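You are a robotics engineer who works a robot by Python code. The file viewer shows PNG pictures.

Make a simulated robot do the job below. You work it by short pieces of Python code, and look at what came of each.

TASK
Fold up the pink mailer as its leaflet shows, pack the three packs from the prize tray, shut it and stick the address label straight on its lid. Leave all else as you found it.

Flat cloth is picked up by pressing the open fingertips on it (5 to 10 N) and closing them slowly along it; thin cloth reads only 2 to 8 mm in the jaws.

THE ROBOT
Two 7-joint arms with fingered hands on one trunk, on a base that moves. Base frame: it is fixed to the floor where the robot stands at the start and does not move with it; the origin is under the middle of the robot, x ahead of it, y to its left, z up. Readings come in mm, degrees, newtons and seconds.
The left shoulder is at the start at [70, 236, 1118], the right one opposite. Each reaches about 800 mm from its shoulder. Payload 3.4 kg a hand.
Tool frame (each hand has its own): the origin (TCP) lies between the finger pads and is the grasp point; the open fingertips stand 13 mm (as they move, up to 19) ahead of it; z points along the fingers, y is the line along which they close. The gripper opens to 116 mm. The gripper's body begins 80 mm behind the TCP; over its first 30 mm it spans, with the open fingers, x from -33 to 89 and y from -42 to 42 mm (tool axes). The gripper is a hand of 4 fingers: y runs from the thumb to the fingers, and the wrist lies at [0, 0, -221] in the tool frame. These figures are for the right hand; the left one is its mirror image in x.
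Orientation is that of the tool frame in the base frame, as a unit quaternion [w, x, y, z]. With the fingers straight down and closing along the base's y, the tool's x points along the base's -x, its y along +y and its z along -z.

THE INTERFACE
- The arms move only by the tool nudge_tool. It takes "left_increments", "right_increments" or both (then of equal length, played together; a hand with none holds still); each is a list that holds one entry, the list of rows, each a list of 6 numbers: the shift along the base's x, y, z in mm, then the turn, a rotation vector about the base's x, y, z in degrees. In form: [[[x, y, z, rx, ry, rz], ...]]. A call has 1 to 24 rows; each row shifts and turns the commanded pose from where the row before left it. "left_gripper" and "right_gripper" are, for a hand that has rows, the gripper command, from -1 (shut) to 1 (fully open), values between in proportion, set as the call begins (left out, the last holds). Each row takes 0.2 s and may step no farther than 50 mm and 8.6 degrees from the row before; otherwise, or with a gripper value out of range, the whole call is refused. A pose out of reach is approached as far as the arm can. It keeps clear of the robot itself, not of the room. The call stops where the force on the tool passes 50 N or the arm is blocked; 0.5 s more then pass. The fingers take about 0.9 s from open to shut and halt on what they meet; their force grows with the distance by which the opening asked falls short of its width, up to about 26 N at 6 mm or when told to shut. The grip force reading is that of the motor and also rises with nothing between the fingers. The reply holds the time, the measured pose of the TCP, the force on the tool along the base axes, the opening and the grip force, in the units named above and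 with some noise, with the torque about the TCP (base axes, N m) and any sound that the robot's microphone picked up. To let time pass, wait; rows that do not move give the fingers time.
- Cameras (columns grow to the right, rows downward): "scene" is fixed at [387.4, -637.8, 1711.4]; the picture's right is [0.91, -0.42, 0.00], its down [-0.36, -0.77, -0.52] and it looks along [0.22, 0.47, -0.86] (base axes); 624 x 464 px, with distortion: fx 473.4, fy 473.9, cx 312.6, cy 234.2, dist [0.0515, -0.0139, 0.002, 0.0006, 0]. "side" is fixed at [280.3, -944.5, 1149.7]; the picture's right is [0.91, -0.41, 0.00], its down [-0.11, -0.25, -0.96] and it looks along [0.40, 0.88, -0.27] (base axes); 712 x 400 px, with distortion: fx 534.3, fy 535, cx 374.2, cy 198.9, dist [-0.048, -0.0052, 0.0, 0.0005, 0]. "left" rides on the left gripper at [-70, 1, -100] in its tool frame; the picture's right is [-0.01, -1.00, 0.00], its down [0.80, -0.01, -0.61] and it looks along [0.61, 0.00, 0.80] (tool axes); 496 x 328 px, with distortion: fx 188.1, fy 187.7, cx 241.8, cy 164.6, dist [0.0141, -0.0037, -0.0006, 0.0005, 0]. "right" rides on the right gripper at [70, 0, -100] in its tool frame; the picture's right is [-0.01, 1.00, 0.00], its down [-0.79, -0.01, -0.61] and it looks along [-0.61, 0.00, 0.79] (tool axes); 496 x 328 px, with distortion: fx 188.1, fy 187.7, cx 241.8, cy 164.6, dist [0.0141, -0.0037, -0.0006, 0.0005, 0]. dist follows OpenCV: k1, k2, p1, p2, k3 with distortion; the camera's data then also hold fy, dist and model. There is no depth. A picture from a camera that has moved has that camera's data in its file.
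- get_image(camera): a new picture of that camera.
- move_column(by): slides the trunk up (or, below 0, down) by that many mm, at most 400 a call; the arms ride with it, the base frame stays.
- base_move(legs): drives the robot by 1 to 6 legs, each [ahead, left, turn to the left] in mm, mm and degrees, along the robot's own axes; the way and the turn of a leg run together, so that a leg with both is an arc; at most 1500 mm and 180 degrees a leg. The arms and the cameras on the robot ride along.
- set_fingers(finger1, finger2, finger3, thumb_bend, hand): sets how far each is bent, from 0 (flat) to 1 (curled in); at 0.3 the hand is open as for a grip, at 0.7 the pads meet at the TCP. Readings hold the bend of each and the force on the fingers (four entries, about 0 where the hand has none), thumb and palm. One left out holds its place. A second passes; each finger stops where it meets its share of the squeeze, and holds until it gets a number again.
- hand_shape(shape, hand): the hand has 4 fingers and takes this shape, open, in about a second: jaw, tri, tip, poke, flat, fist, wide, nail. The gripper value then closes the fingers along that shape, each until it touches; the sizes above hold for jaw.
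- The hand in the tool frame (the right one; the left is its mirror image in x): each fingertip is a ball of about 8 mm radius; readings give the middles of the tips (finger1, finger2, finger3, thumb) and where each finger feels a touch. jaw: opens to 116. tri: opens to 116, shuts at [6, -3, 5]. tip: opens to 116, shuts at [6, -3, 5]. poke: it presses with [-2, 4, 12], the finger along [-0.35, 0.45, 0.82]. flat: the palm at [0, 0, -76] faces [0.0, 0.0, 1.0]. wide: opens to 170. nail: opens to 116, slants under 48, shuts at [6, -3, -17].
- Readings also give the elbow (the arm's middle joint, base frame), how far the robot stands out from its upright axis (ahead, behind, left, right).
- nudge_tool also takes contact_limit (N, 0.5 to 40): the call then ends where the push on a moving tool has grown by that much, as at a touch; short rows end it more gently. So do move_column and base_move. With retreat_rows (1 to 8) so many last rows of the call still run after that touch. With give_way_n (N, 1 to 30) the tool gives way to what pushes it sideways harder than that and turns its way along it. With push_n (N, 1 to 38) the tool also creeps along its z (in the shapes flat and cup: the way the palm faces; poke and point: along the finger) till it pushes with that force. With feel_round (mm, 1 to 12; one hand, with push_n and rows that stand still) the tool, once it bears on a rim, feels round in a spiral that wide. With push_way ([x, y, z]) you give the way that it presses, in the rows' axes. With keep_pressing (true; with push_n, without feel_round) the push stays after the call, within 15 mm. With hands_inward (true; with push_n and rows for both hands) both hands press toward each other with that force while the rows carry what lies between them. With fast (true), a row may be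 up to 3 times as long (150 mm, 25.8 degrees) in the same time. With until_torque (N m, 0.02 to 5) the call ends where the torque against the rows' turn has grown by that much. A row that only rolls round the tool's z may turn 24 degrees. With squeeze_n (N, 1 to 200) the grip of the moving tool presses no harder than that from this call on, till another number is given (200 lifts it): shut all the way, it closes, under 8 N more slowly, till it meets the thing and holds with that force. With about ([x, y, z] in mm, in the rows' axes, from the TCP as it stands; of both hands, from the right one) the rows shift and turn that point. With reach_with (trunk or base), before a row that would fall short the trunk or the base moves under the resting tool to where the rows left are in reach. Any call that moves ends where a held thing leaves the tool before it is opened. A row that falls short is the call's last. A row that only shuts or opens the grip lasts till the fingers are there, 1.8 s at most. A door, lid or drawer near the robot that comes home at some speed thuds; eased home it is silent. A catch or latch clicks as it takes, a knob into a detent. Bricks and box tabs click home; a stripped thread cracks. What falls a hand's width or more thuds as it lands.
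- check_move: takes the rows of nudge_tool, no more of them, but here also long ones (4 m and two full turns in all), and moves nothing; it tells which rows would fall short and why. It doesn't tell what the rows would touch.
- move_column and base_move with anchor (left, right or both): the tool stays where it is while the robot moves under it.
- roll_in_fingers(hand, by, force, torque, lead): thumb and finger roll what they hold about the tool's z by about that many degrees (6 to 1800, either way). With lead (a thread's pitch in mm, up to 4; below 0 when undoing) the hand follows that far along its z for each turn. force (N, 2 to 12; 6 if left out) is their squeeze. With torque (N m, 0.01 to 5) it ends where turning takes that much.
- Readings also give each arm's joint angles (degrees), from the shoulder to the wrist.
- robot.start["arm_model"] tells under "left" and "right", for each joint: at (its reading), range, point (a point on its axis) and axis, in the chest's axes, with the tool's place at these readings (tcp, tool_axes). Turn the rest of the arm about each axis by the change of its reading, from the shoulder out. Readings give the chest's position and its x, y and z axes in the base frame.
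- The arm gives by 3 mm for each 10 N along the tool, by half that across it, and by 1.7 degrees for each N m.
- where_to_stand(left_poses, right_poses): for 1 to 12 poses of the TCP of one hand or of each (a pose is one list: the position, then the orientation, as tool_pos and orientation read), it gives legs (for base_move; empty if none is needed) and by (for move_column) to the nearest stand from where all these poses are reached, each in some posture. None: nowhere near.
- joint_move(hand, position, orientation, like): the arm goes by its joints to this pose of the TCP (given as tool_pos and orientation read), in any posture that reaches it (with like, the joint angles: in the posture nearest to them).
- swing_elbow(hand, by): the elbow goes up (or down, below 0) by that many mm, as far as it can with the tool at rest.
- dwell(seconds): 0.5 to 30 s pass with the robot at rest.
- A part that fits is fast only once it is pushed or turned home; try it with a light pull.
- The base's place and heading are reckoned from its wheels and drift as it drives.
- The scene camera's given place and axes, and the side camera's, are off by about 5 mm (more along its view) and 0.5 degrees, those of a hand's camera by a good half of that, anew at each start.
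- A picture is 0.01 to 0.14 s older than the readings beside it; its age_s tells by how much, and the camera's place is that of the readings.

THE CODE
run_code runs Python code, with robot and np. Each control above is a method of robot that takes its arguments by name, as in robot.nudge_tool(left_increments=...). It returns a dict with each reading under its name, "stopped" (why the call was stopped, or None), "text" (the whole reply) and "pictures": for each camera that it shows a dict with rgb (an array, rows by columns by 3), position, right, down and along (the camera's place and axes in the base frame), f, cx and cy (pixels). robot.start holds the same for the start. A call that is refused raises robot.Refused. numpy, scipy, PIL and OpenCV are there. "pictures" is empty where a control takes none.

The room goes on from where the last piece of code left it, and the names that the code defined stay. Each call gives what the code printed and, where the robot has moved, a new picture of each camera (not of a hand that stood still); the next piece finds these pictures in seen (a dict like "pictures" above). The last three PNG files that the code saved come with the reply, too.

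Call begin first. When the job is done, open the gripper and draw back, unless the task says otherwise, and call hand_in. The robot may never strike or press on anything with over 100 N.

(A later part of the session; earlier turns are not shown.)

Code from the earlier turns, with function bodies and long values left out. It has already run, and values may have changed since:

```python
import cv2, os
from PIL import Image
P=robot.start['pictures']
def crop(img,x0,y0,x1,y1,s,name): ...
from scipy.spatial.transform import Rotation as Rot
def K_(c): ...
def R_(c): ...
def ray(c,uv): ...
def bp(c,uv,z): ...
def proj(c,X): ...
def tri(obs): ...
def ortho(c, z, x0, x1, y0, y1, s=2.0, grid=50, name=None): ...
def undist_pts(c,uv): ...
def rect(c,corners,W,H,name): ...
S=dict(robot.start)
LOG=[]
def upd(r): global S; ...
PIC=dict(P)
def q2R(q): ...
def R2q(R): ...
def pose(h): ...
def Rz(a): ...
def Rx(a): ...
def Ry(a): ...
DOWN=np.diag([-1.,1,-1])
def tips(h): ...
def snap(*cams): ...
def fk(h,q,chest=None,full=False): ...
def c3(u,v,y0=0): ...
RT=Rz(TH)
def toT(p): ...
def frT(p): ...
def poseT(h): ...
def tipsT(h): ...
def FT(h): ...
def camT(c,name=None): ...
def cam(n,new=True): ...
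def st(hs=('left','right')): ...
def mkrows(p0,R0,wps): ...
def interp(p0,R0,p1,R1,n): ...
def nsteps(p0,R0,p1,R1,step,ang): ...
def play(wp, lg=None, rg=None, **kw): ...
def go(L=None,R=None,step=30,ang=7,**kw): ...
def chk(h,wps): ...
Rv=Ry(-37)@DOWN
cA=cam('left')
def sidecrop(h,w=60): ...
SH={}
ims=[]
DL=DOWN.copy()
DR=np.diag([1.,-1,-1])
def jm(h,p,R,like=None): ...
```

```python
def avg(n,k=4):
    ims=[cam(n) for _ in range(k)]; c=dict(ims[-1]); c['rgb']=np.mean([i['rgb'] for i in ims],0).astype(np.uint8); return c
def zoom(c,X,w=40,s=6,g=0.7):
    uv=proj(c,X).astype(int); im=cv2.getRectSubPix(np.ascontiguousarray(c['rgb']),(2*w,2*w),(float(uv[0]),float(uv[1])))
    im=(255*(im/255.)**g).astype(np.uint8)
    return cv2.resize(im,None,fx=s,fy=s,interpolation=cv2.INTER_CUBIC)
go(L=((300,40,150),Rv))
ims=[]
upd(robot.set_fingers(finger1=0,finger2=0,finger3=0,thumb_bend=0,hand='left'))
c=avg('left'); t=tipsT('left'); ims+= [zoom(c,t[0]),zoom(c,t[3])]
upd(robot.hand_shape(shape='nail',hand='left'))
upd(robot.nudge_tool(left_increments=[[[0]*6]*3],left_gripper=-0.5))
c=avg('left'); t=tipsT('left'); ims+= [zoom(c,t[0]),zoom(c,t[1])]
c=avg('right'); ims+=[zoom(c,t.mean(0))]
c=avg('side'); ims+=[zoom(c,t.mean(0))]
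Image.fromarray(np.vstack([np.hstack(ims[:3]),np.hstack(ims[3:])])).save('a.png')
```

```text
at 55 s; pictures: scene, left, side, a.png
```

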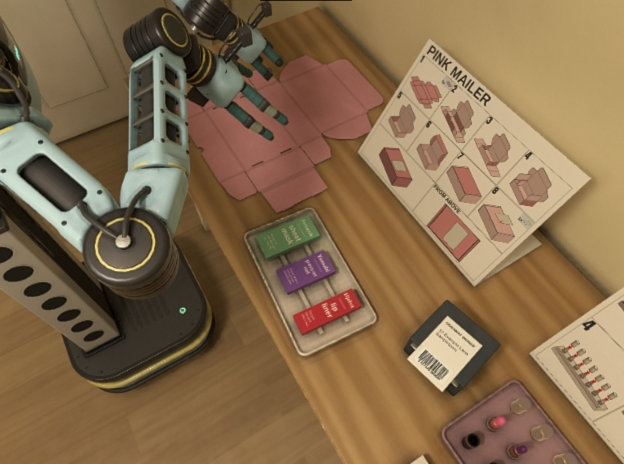

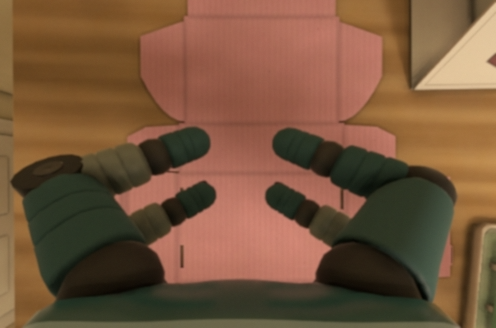

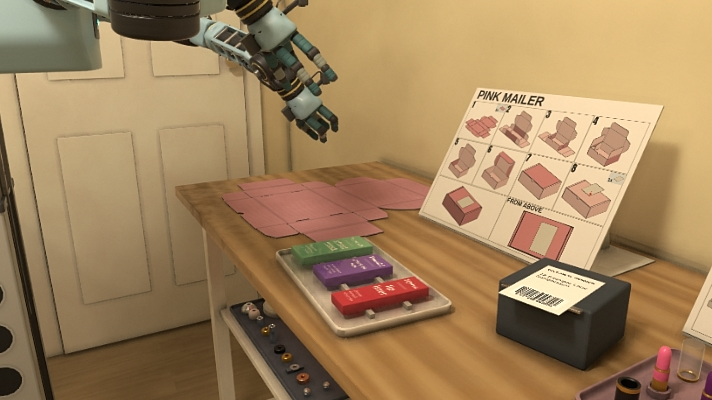

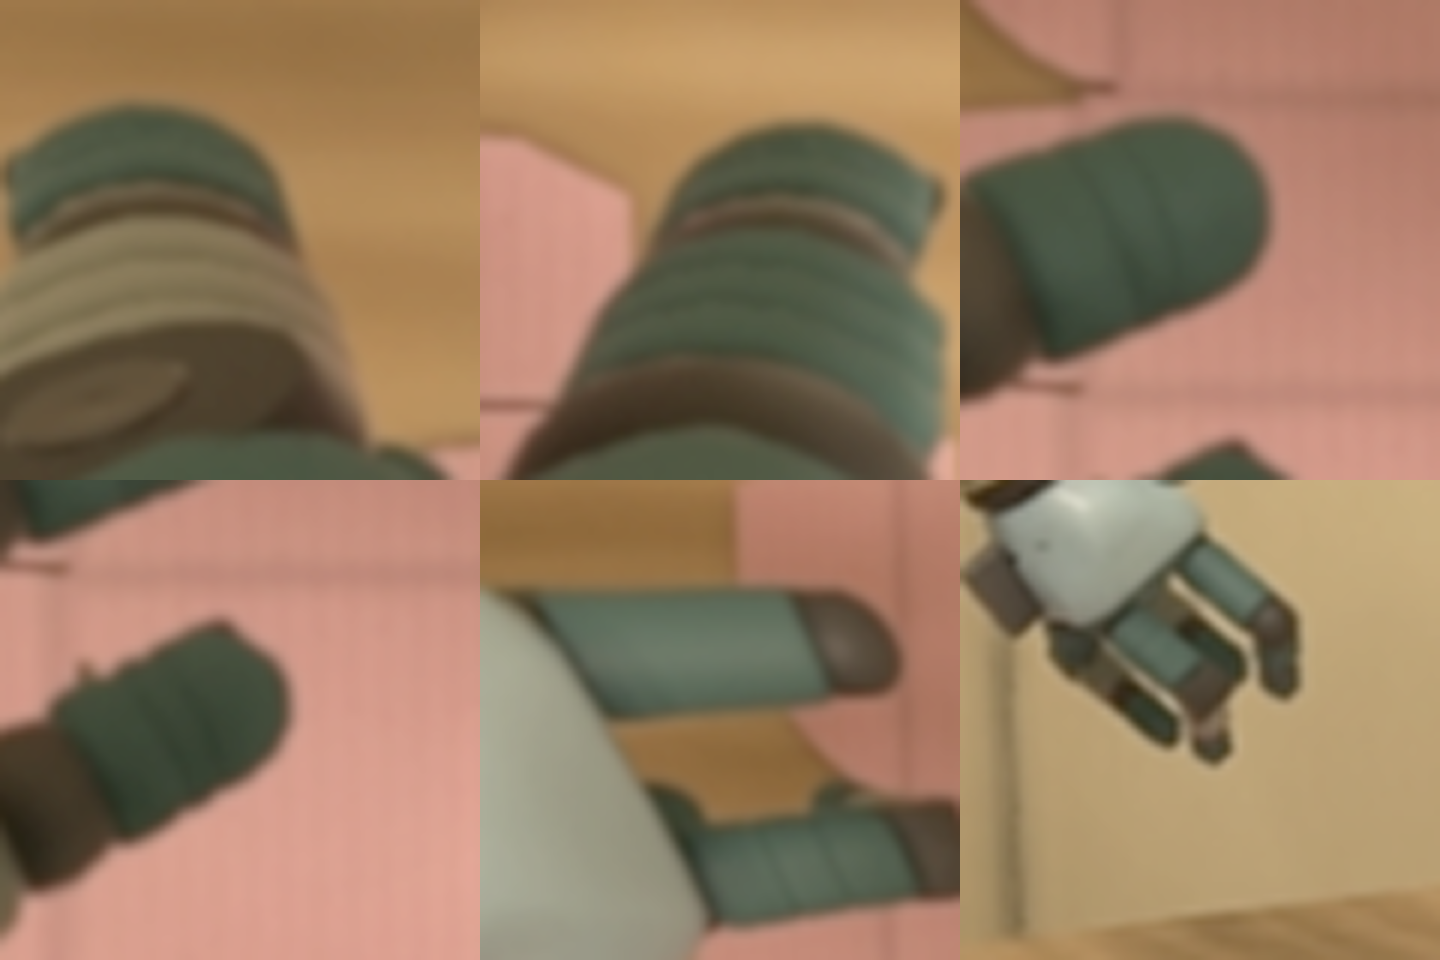

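```python
RS=Rz(90)@DL
upd(robot.hand_shape(shape='jaw',hand='left'))
print(chk('left',[((215,70,40),RS)]))
go(L=((215,70,60),RS),lg=0); go(L=((215,70,35),RS)); st('left')
r=go(L=((215,70,0),RS),step=2,contact_limit=3); st('left'); print(tipsT('left')); print(r['text'])
```

```text
every row is in reach
left fingertips at the last pose, as now bent (base frame): [[537.0, 265.0, 829.0], [541.0, 227.0, 828.0], [667.0, 240.0, 829.0], [666.0, 278.0, 829.0]]
left p [215.1  70.4  36.2] z [0.0, -0.0, -1.0] y [-1.0, 0.0, -0.0] F [-0.3 -0.1  0.2] w 57.0 ff [0.0, 0.1, 0.1, 0.0, 0.0, 0.0] 
   q [57.9, 10.8, -80.8, 63.0, -119.6, 78.0, 52.7] elb [ 12.3 290.2 336.8]
  STOP: stopped in row 9 (left hand): the force on the tool changed by as much as was asked; the commanded pose now lies on the row's line, as far along as the tool got
left p [214.2  69.5  23.5] z [0.0, -0.0, -1.0] y [-1.0, 0.0, -0.0] F [-0.1 -0.7  0.2] w 57.0 ff [0.1, 0.0, 0.0, 0.1, 0.0, 0.0] 
   q [57.1, 9.8, -81.2, 60.5, -120.0, 76.3, 51.7] elb [ 13.9 284.2 331.5]
[[176.9  88.7  17.4]
 [177.7  50.5  18.4]
 [251.4  49.9  18.3]
 [250.4  88.7  19.8]]
t: 62.5
left_tool_pos: [601.6, 249.7, 816.5]
left_orientation: [0.0, 0.74, -0.673, 0.002]
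left_ft_force: [0.0, -0.7, 0.2]
left_torque: [0.0, -0.03, 0.01]
left_gripper_width: 57.0
left_grasp_force: 0.0
left_shape: jaw
left_bend: [0.5, 0.5, 0.5, 0.5]
left_finger forces: [0.1, 0.0, 0.0, 0.1, 0.0, 0.0]
left_fingertips: [[-19.2, 37.4, 5.9], [19.0, 36.5, 5.1], [19.5, -37.2, 5.4], [-19.3, -36.1, 3.7]]
left_joint angles: [57.1, 9.8, -81.2, 60.5, -120.0, 76.3, 51.7]
left_elbow: [381.6, 444.2, 1124.5]
right_tool_pos: [563.5, -25.2, 1093.2]
right_orientation: [-0.015, 0.947, 0.047, 0.317]
right_ft_force: [-0.6, 0.3, 0.4]
right_torque: [-0.04, 0.0, 0.01]
right_gripper_width: 116.0
right_grasp_force: 0.0
right_shape: jaw
right_bend: [0.3, 0.3, 0.3, 0.3]
right_finger forces: [0.0, 0.1, 0.0, 0.1, 0.1, 0.0]
right_fingertips: [[18.2, 66.2, 4.9], [-19.5, 66.0, 5.0], [-18.8, -65.3, 5.3], [19.2, -66.2, 4.5]]
right_joint angles: [43.7, 71.5, -42.1, 143.8, -129.0, 86.0, -26.9]
right_elbow: [307.6, -309.2, 1207.0]
left joints allow a turn about the tool's z of: [220.0, -140.0]
trunk travel left (down, up): [-776.0, 164.0]
robot x, y, heading: [100.7, 162.0, 5.2]
stands out: [572.0, 263.0, 324.0, 559.0]
chest position: [105.2, 161.8, 1267.7]
chest axes: [[0.9955, 0.0946, -0.0026], [-0.0946, 0.9955, 0.001], [0.0027, -0.0007, 1.0]]
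stopped in row 9 (left hand): the force on the tool changed by as much as was asked; the commanded pose now lies on the row's line, as far along as the tool got
at 62 s; pictures: scene, left, side
```

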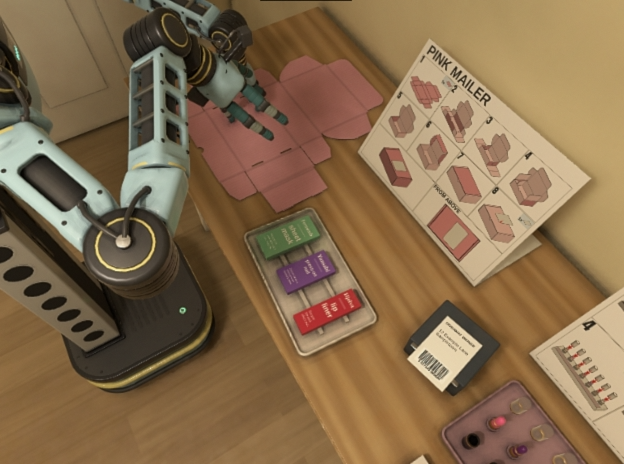

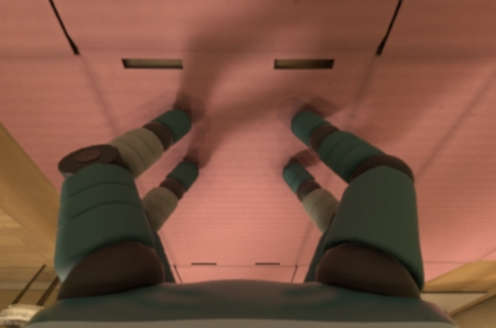

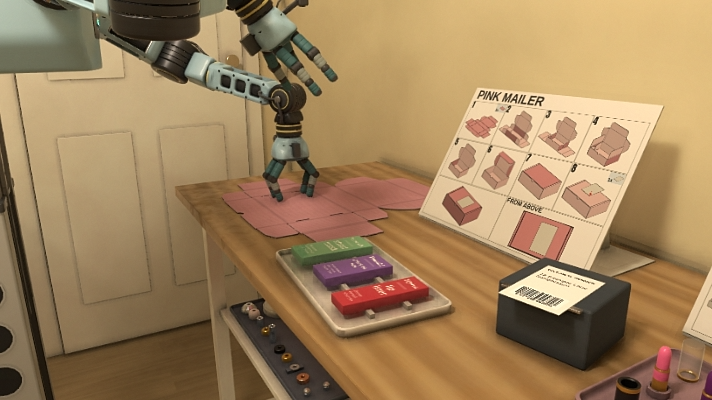

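```python
def nud(h,d,rv=(0,0,0),n=1,z=0,g=None,**kw):
    row=[float(x) for x in np.r_[RT@np.array(d,float)/n,RT@np.array(rv,float)/n]]
    a={h+'_increments':[[row]*n+[[0]*6]*z]}
    if g is not None: a[h+'_gripper']=g
    return upd(robot.nudge_tool(**a,**kw))
for i in range(6):
    nud('left',(0,0,-1),z=3)
    print(poseT('left')[0],FT('left'),S['left_finger forces'],tipsT('left')[:,2])
    if FT('left')[2]>6: break
```

```text
[213.8  69.7  23.1] [-0.2 -0.7  4.2] [0.8, 2.0, 0.4, 0.1, 0.0, 0.1] [17.1 18.  17.8 19.4]
[214.4  69.8  23.3] [-1.2 -1.7  8. ] [4.0, 0.0, 0.0, 0.1, 3.8, 0.0] [17.4 18.1 17.9 19.2]
at 65 s; pictures: scene, side
```

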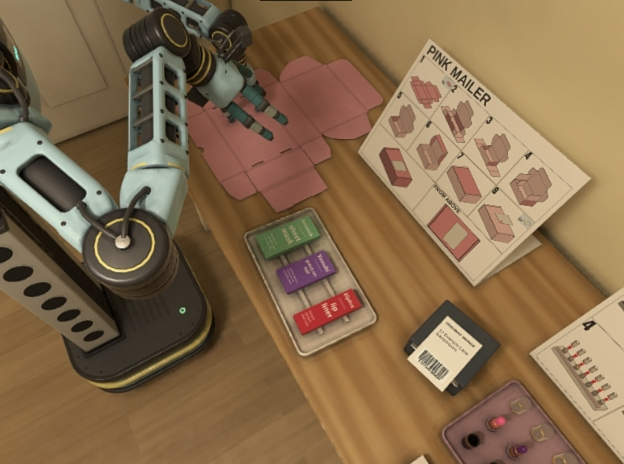

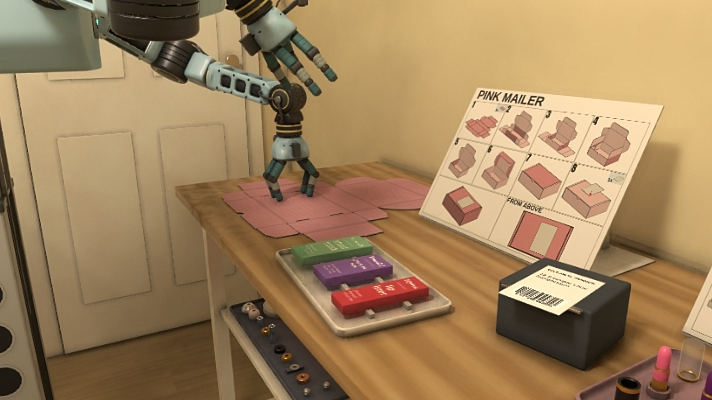

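```python
O=np.array([395.,160,800]); cA['position']=cA['position']-np.array([0,0,7.])
cL=avg('left'); cR=avg('right')
ortho(cA,2.5,0,560,-280,320,2,name='a.png');
ortho(cR,2.5,-20,580,-300,320,2,name='b.png');
ortho(cL,2.5,40,380,-150,220,3,name='c.png');
```

```text
at 65 s; pictures: a.png, b.png, c.png
```

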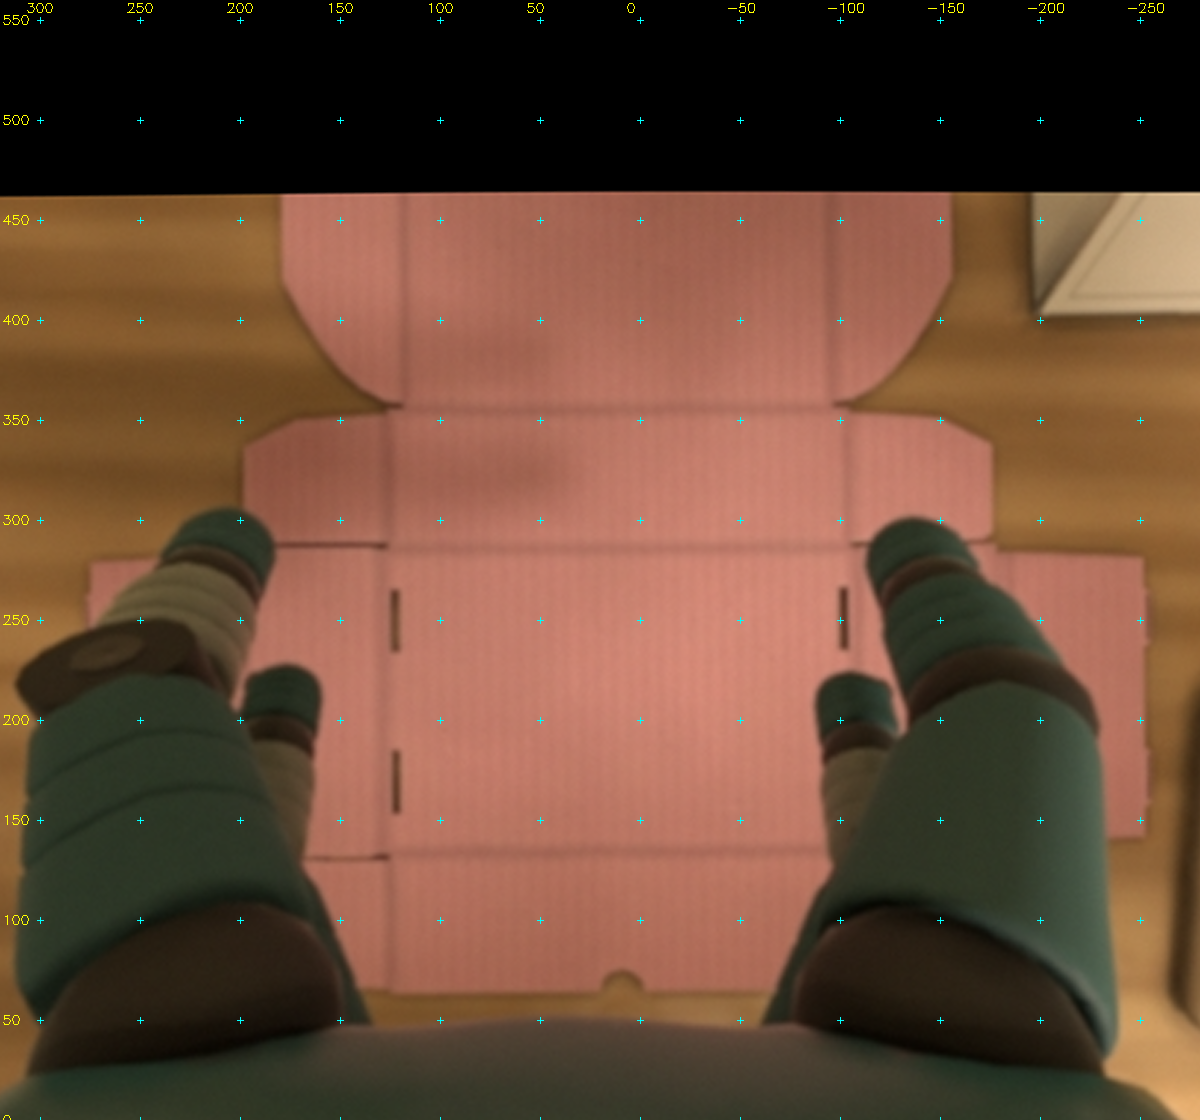

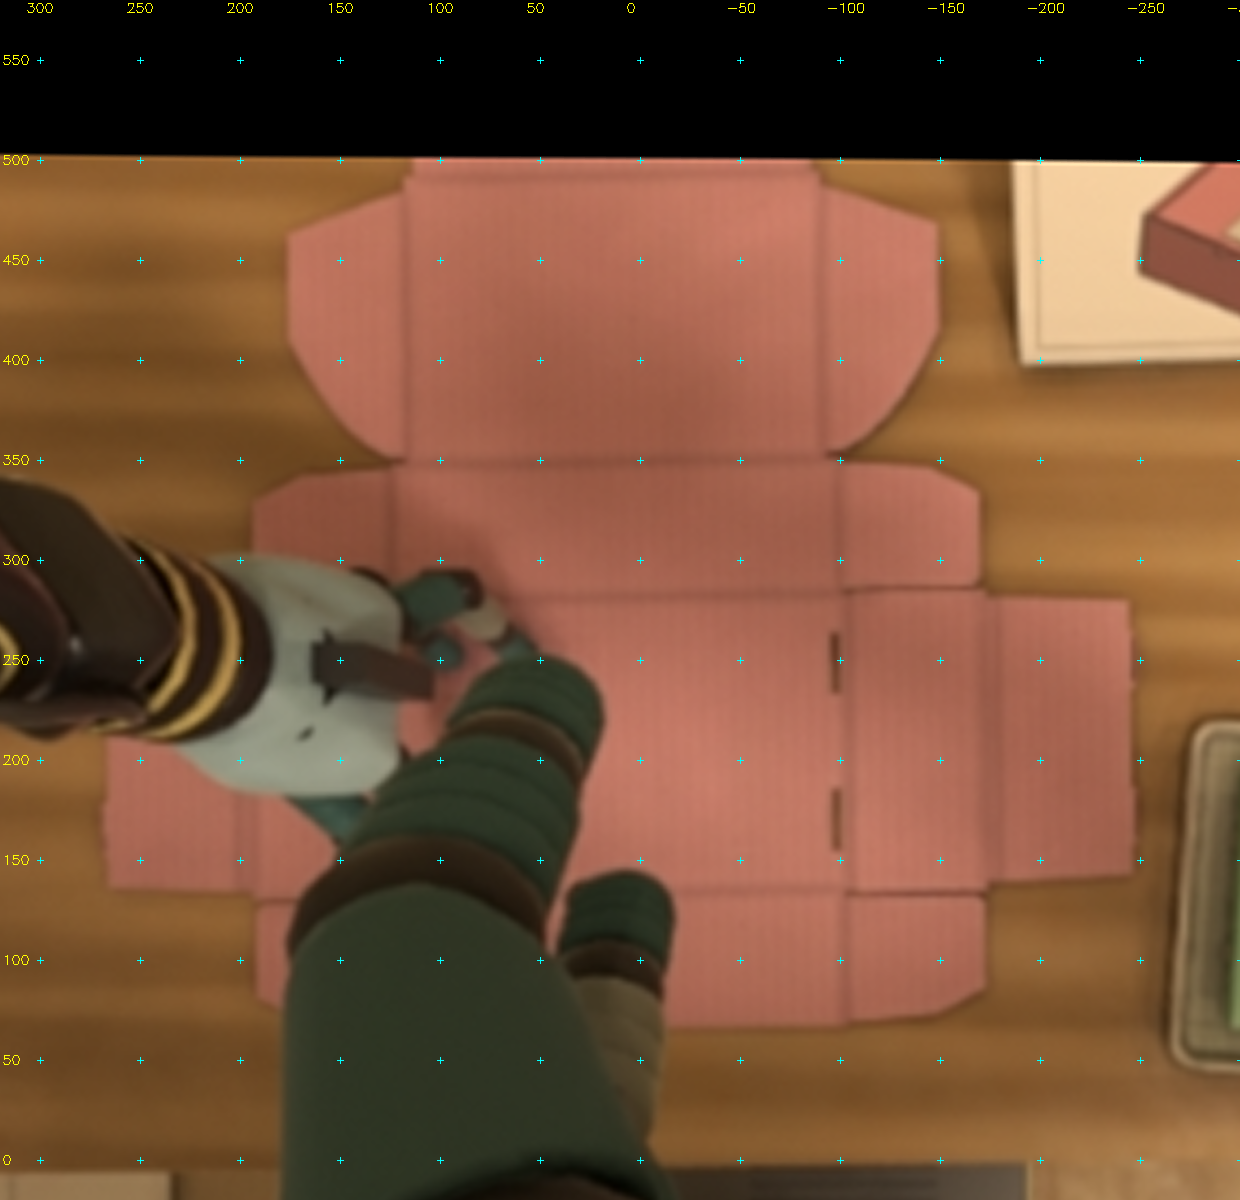

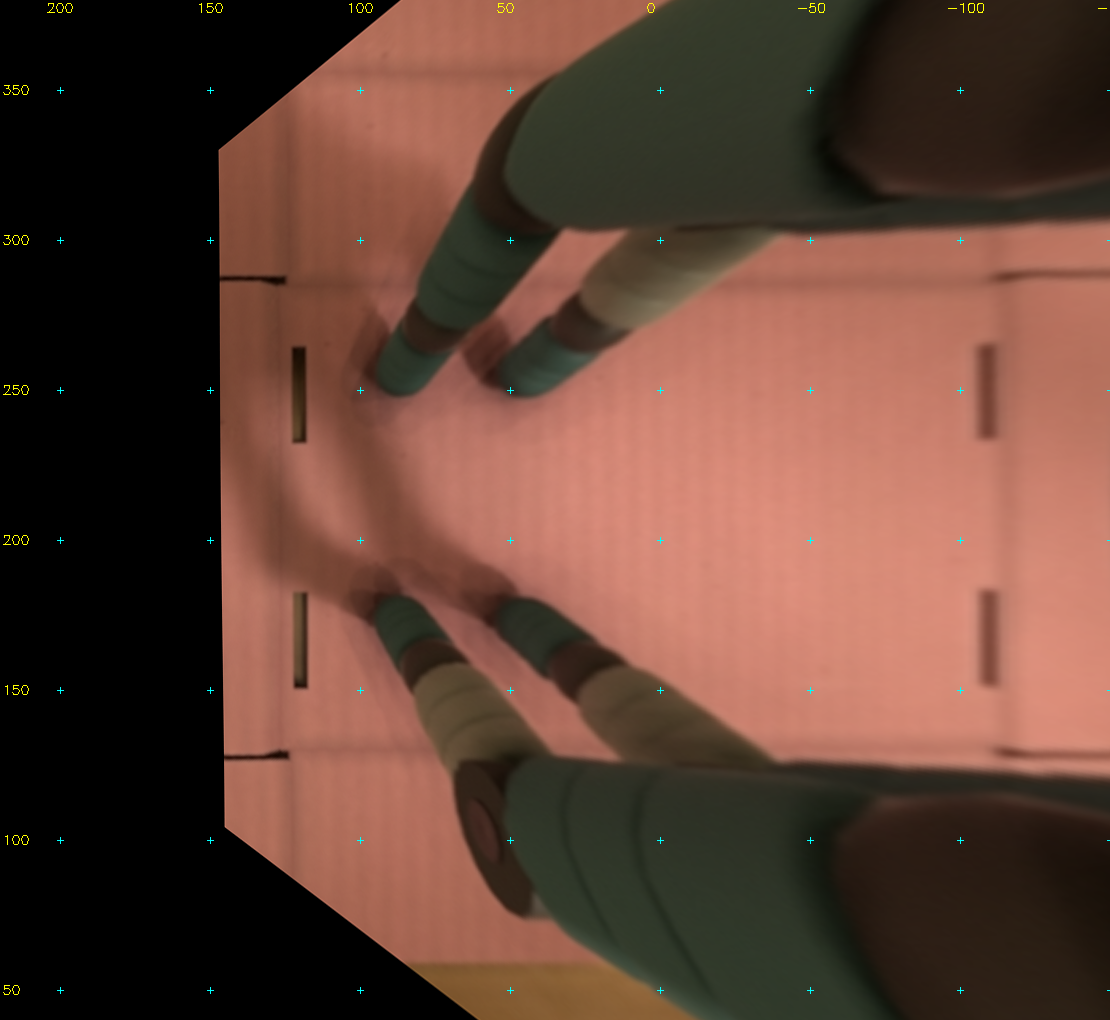

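```python
VIEWS=[]
def view(h,k=3):
    upd(robot.dwell(seconds=0.5))
    c=avg(h,k); c['hand']=h; c['tool']=poseT(h); c['tips']=np.array(S[h+'_fingertips']); VIEWS.append(c); return c
view('left'); view('right')
go(L=((215,70,80),RS))
upd(robot.set_fingers(finger1=0,finger2=0,finger3=0,thumb_bend=0,hand='left'))
upd(robot.set_fingers(finger1=0,finger2=0,finger3=0,thumb_bend=0,hand='right'))
go(R=((150,-260,280),Ry(-37)@DR))
for p,R in [((215,70,80),RS),((215,10,120),Rx(-25)@RS),((280,10,120),Ry(-15)@DL),((240,10,70),Rv),((260,10,200),Rv),((250,60,120),Rz(-50)@Rv)]:
    go(L=(p,R)); view('left'); print(poseT('left')[0],S['left_joint angles'])
go(L=((180,260,260),Rv))
RvR=Ry(-37)@DR
for p,R in [((260,0,200),RvR),((240,0,70),RvR),((280,0,120),Ry(-15)@DR),((250,-40,120),Rz(50)@RvR),((215,0,120),Rx(25)@RS),((215,-50,60),RS)]:
    go(R=(p,R)); view('right'); print(poseT('right')[0],S['right_joint angles'])
Image.fromarray(np.vstack([np.hstack([v['rgb'] for v in VIEWS[i:i+3]]) for i in (2,5,8,11)])).save('a.png')
```

```text
[214.3  67.5  78.9] [61.8, 13.2, -79.0, 70.0, -117.2, 84.5, 55.6]
[215.4   8.3 121.6] [56.4, 18.9, -68.0, 77.9, -107.0, 71.9, 49.9]
[276.3  11.6 121.3] [72.8, 3.8, -89.4, 61.6, -118.2, 73.7, -27.8]
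[243.9   5.9  67.8] [66.7, 8.9, -103.1, 81.5, -151.0, 68.6, 3.2]
[257.   13.9 198.8] [78.7, 14.3, -94.0, 93.8, -138.6, 79.7, -3.9]
[253.2  59.1 121.9] [78.4, 35.0, -105.4, 94.5, -116.0, 33.4, -67.8]
[259.4  -0.8 201.1] [58.6, 21.7, -71.9, 101.2, -152.8, 87.5, -20.0]
[241.7   0.   70.6] [57.3, 20.9, -91.4, 91.3, -159.2, 71.4, -5.5]
[278.8   1.3 118.8] [66.7, 12.6, -80.5, 70.5, -125.7, 78.0, -31.3]
[250.9 -40.3 117.7] [60.8, 42.9, -83.4, 96.9, -117.3, 42.4, -83.2]
[213.8  -0.3 123.7] [52.4, 25.9, -62.3, 82.7, -107.0, 75.6, 45.7]
[217.  -53.   59.8] [56.8, 19.9, -74.5, 73.6, -120.6, 83.7, 50.9]
at 106 s; pictures: scene, right, left, side, a.png
```

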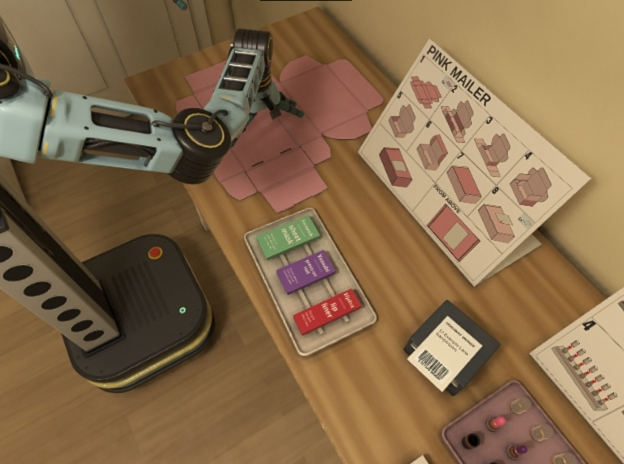

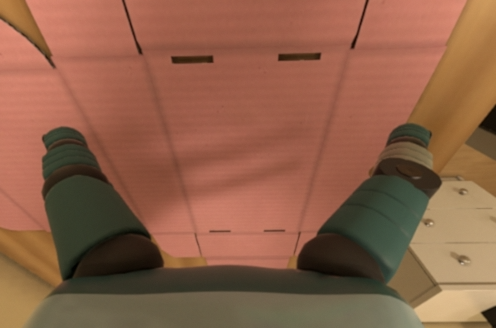

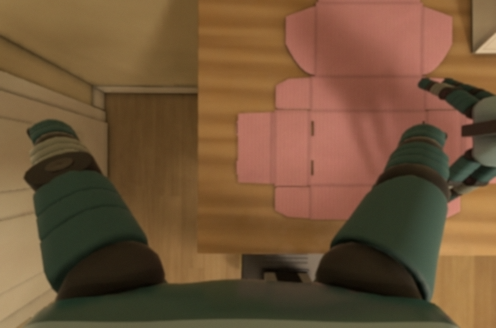

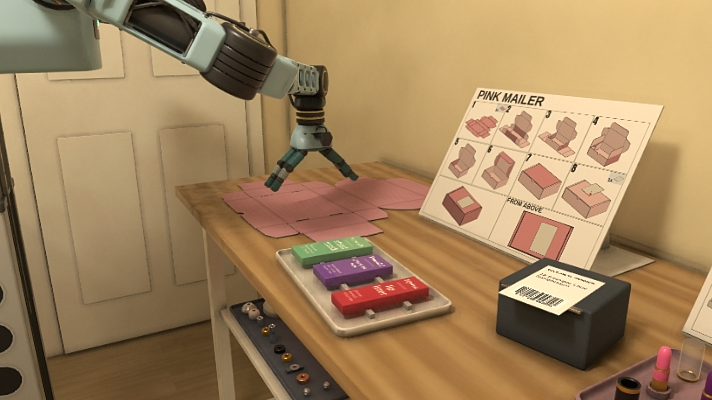

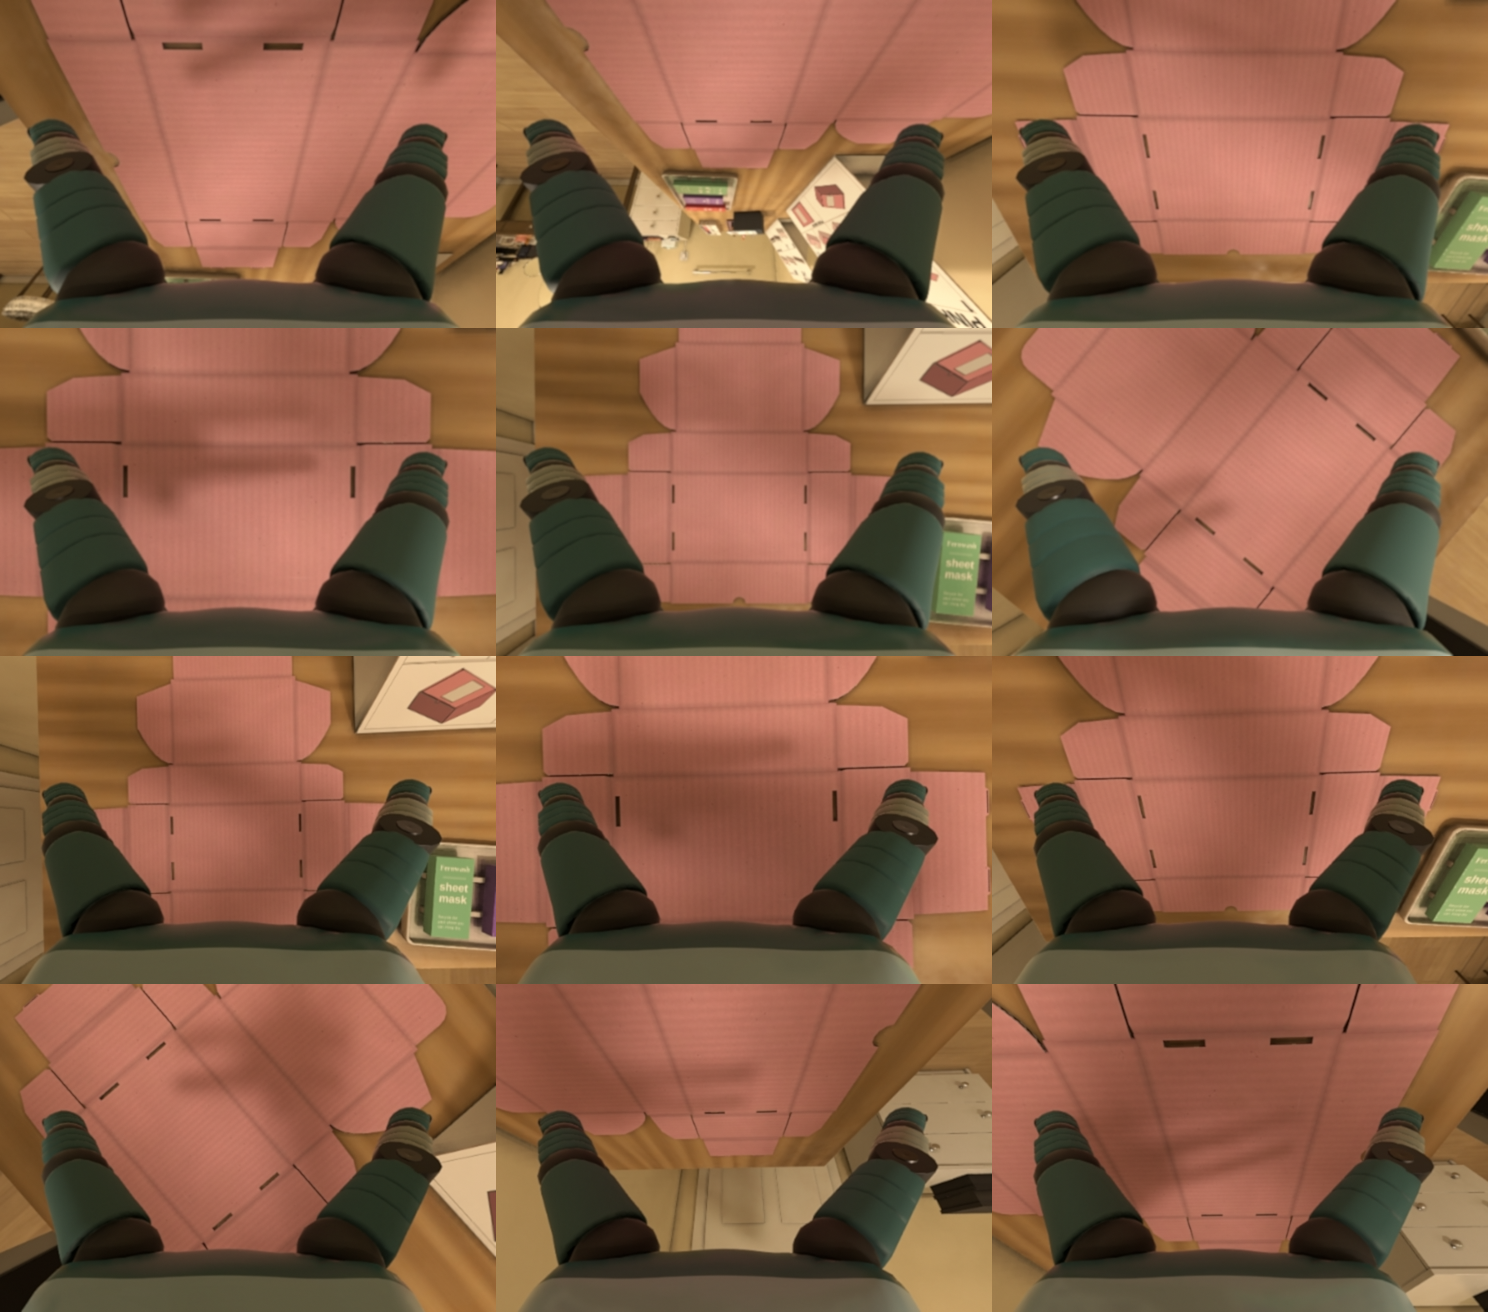

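```python
from scipy.optimize import least_squares
ZB=2.5
def feat_img(c,u,v,w,s=2):
    im=ortho(c,ZB,u-w,u+w,v-w,v+w,s,grid=0).astype(np.float32)
    g=np.log(im[...,2]+5); g=cv2.GaussianBlur(g,(0,0),1.5)-cv2.GaussianBlur(g,(0,0),8)
    bad=((im[...,1]>im[...,0]*0.95)|(im.sum(-1)<20)).mean()
    return g,bad
ref=VIEWS[6]
ortho(ref,ZB,0,560,-280,320,2,name='a.png')
FE=[(249,121),(168,121),(250,-102),(169,-102),(287,130),(130,128),(288,-108),(132,-108),(357,122),(358,-99),(338,197),(340,-175),(287,200),(288,-177),(130,200),(131,-177),(504,119),(504,-95),(478,178),(478,-154),(70,9)]
OBS=[]
allv=VIEWS+[dict(camT(P['scene']),hand='scene'),dict(camT(P['side']),hand='side')]
for j,(u,v) in enumerate(FE):
    T,b=feat_img(ref,u,v,20)
    if b>0.02: print('ref bad',j); continue
    for i,c in enumerate(allv):
        du,dv=(0,0)
        if c['hand'] in('scene','side'): du,dv=(6,28)
        I,_=feat_img(c,u+du,v+dv,36)
        m=cv2.matchTemplate(I,T,cv2.TM_CCOEFF_NORMED); _,mx,_,(x,y)=cv2.minMaxLoc(m)
        if mx<0.72 or x in(0,m.shape[1]-1) or y in(0,m.shape[0]-1): continue
        sx=0.5*(m[y,x-1]-m[y,x+1])/(m[y,x-1]-2*m[y,x]+m[y,x+1]); sy=0.5*(m[y-1,x]-m[y+1,x])/(m[y-1,x]-2*m[y,x]+m[y+1,x])
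        uu=u+du-(y+sy-32)/2; vv=v+dv-(x+sx-32)/2
        if feat_img(c,uu,vv,16)[1]>0.02: continue
        OBS.append((i,j,proj(c,(uu,vv,ZB))))
print(len(OBS),[sum(1 for o in OBS if o[0]==i) for i in range(len(allv))])
names=['left','right','scene','side']
def adj(c,x):
    d=dict(c);Rm=R_(c); d['position']=c['position']+x[:3]@Rm
    Rn=Rot.from_rotvec(np.radians(x[3:6])).as_matrix()@Rm
    d['right'],d['down'],d['along']=Rn; d['f']=c['f']*(1+x[6]/100);d['fy']=c['fy']*(1+x[6]/100);return d
def res(x):
    cs=[adj(c,x[7*names.index(c['hand']):][:7]) for c in allv]
    F=x[29:].reshape(-1,2)
    r=[(proj(cs[i],(*F[j],ZB+x[28]))-uv)/0.6 for i,j,uv in OBS]
    pr=np.r_[np.tile([3,3,3,.3,.3,.3,.3],2),np.tile([6,6,10,.6,.6,.6,.3],2),1.0]
    return np.r_[np.ravel(r),x[:29]/pr,(F-np.array(FE)).ravel()/30]
sol=least_squares(res,np.r_[np.zeros(29),np.ravel(FE)],loss='soft_l1')
np.set_printoptions(precision=2)
print(sol.x[:28].reshape(4,7),sol.x[28]);print(sol.x[29:].reshape(-1,2).round(1).tolist())
rr=res(sol.x)[:2*len(OBS)].reshape(-1,2)*.6
print([round(float(np.sqrt(np.mean([rr[k]**2 for k,o in enumerate(OBS) if o[0]==i] or [0]))),2) for i in range(len(allv))])
np.set_printoptions(precision=1)
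```

```text
ref bad 14
ref bad 15
169 [4, 11, 11, 8, 15, 8, 18, 9, 17, 8, 12, 9, 8, 9, 16, 6]
[[-1.16  0.41  6.83  0.13 -0.67  0.01  0.41]
 [ 3.24  1.63 -1.19 -0.28  0.17 -0.19  0.47]
 [-1.87  0.41 13.77  0.87 -0.13  0.09  0.1 ]
 [-1.91  2.69  2.88  0.19  0.18 -0.01  0.04]] 1.1894462265568615
[[247.4, 114.1], [168.8, 113.7], [248.5, -102.3], [169.9, -101.9], [284.1, 122.3], [132.1, 120.5], [285.2, -107.9], [133.9, -107.4], [352.1, 114.9], [353.3, -98.8], [333.5, 186.9], [335.9, -173.6], [284.1, 189.8], [285.1, -175.2], [130.0, 200.0], [131.0, -177.0], [492.3, 111.7], [495.1, -96.1], [468.8, 169.5], [469.8, -153.3], [74.5, 5.3]]
[0.63, 0.25, 0.68, 0.35, 0.6, 1.06, 0.52, 0.85, 0.38, 0.56, 0.55, 0.69, 0.67, 0.31, 0.17, 0.41]
at 106 s; pictures: a.png
```

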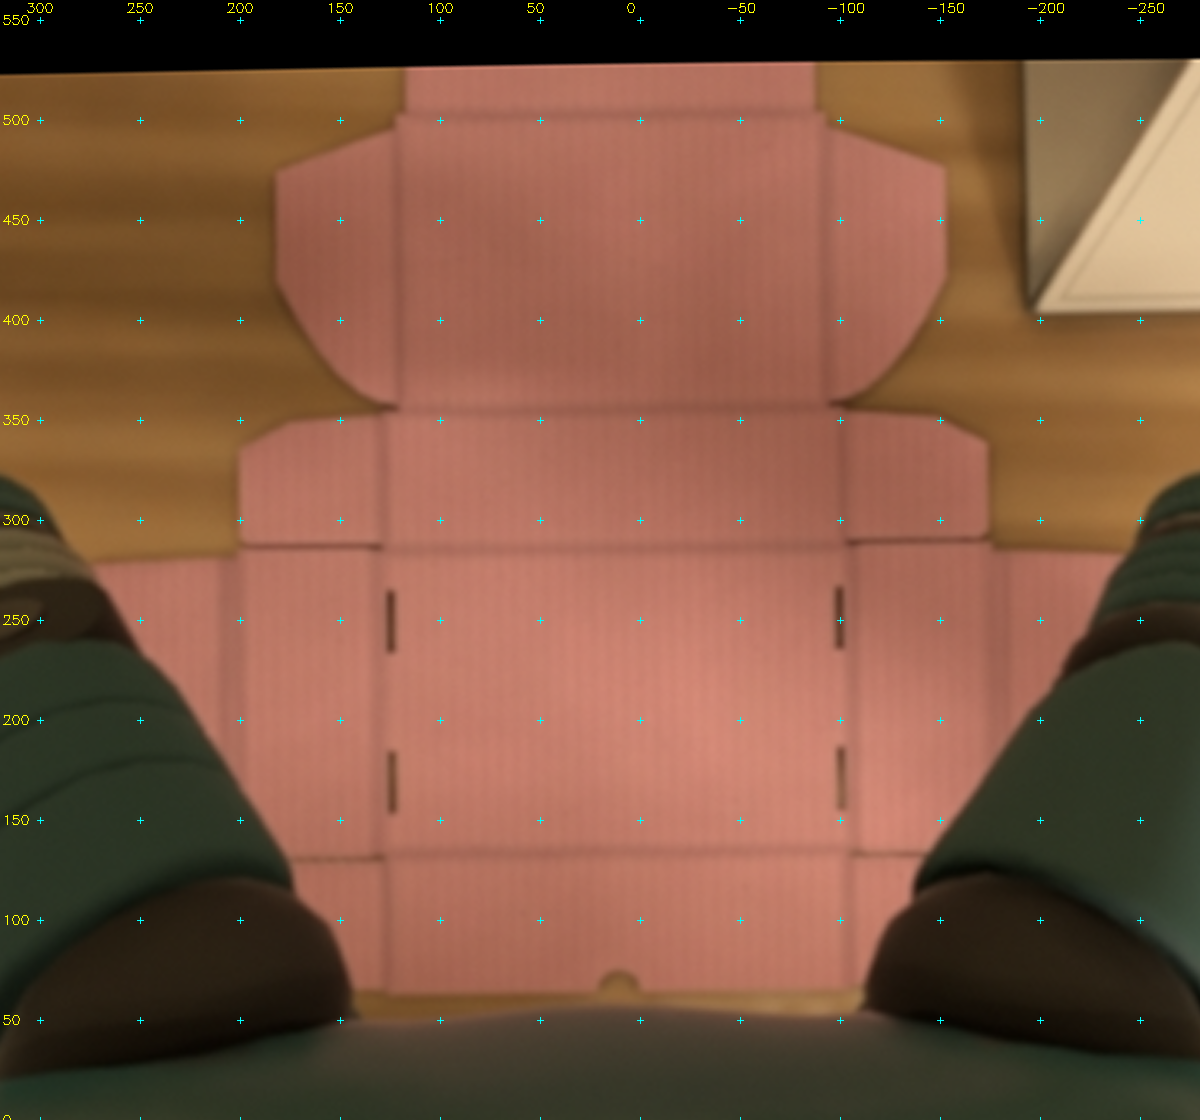

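```python
CX={n:sol.x[7*i:7*i+7].copy() for i,n in enumerate(names)}
def cam(n,new=True):
    if new: snap(n)
    return adj(camT(PIC[n]),CX[n])
def cv_(i): return adj(allv[i],CX[allv[i]['hand']])
a=ortho(cv_(1),3,0,580,-280,300,2,grid=0).astype(float)
ortho(cv_(1),3,0,580,-280,300,2,name='a.png');
ortho(cv_(14),3,0,580,-280,300,2,name='b.png');
ortho(cv_(5),3,100,400,-280,300,2.5,name='c.png');
```

```text
at 106 s; pictures: a.png, b.png, c.png
```

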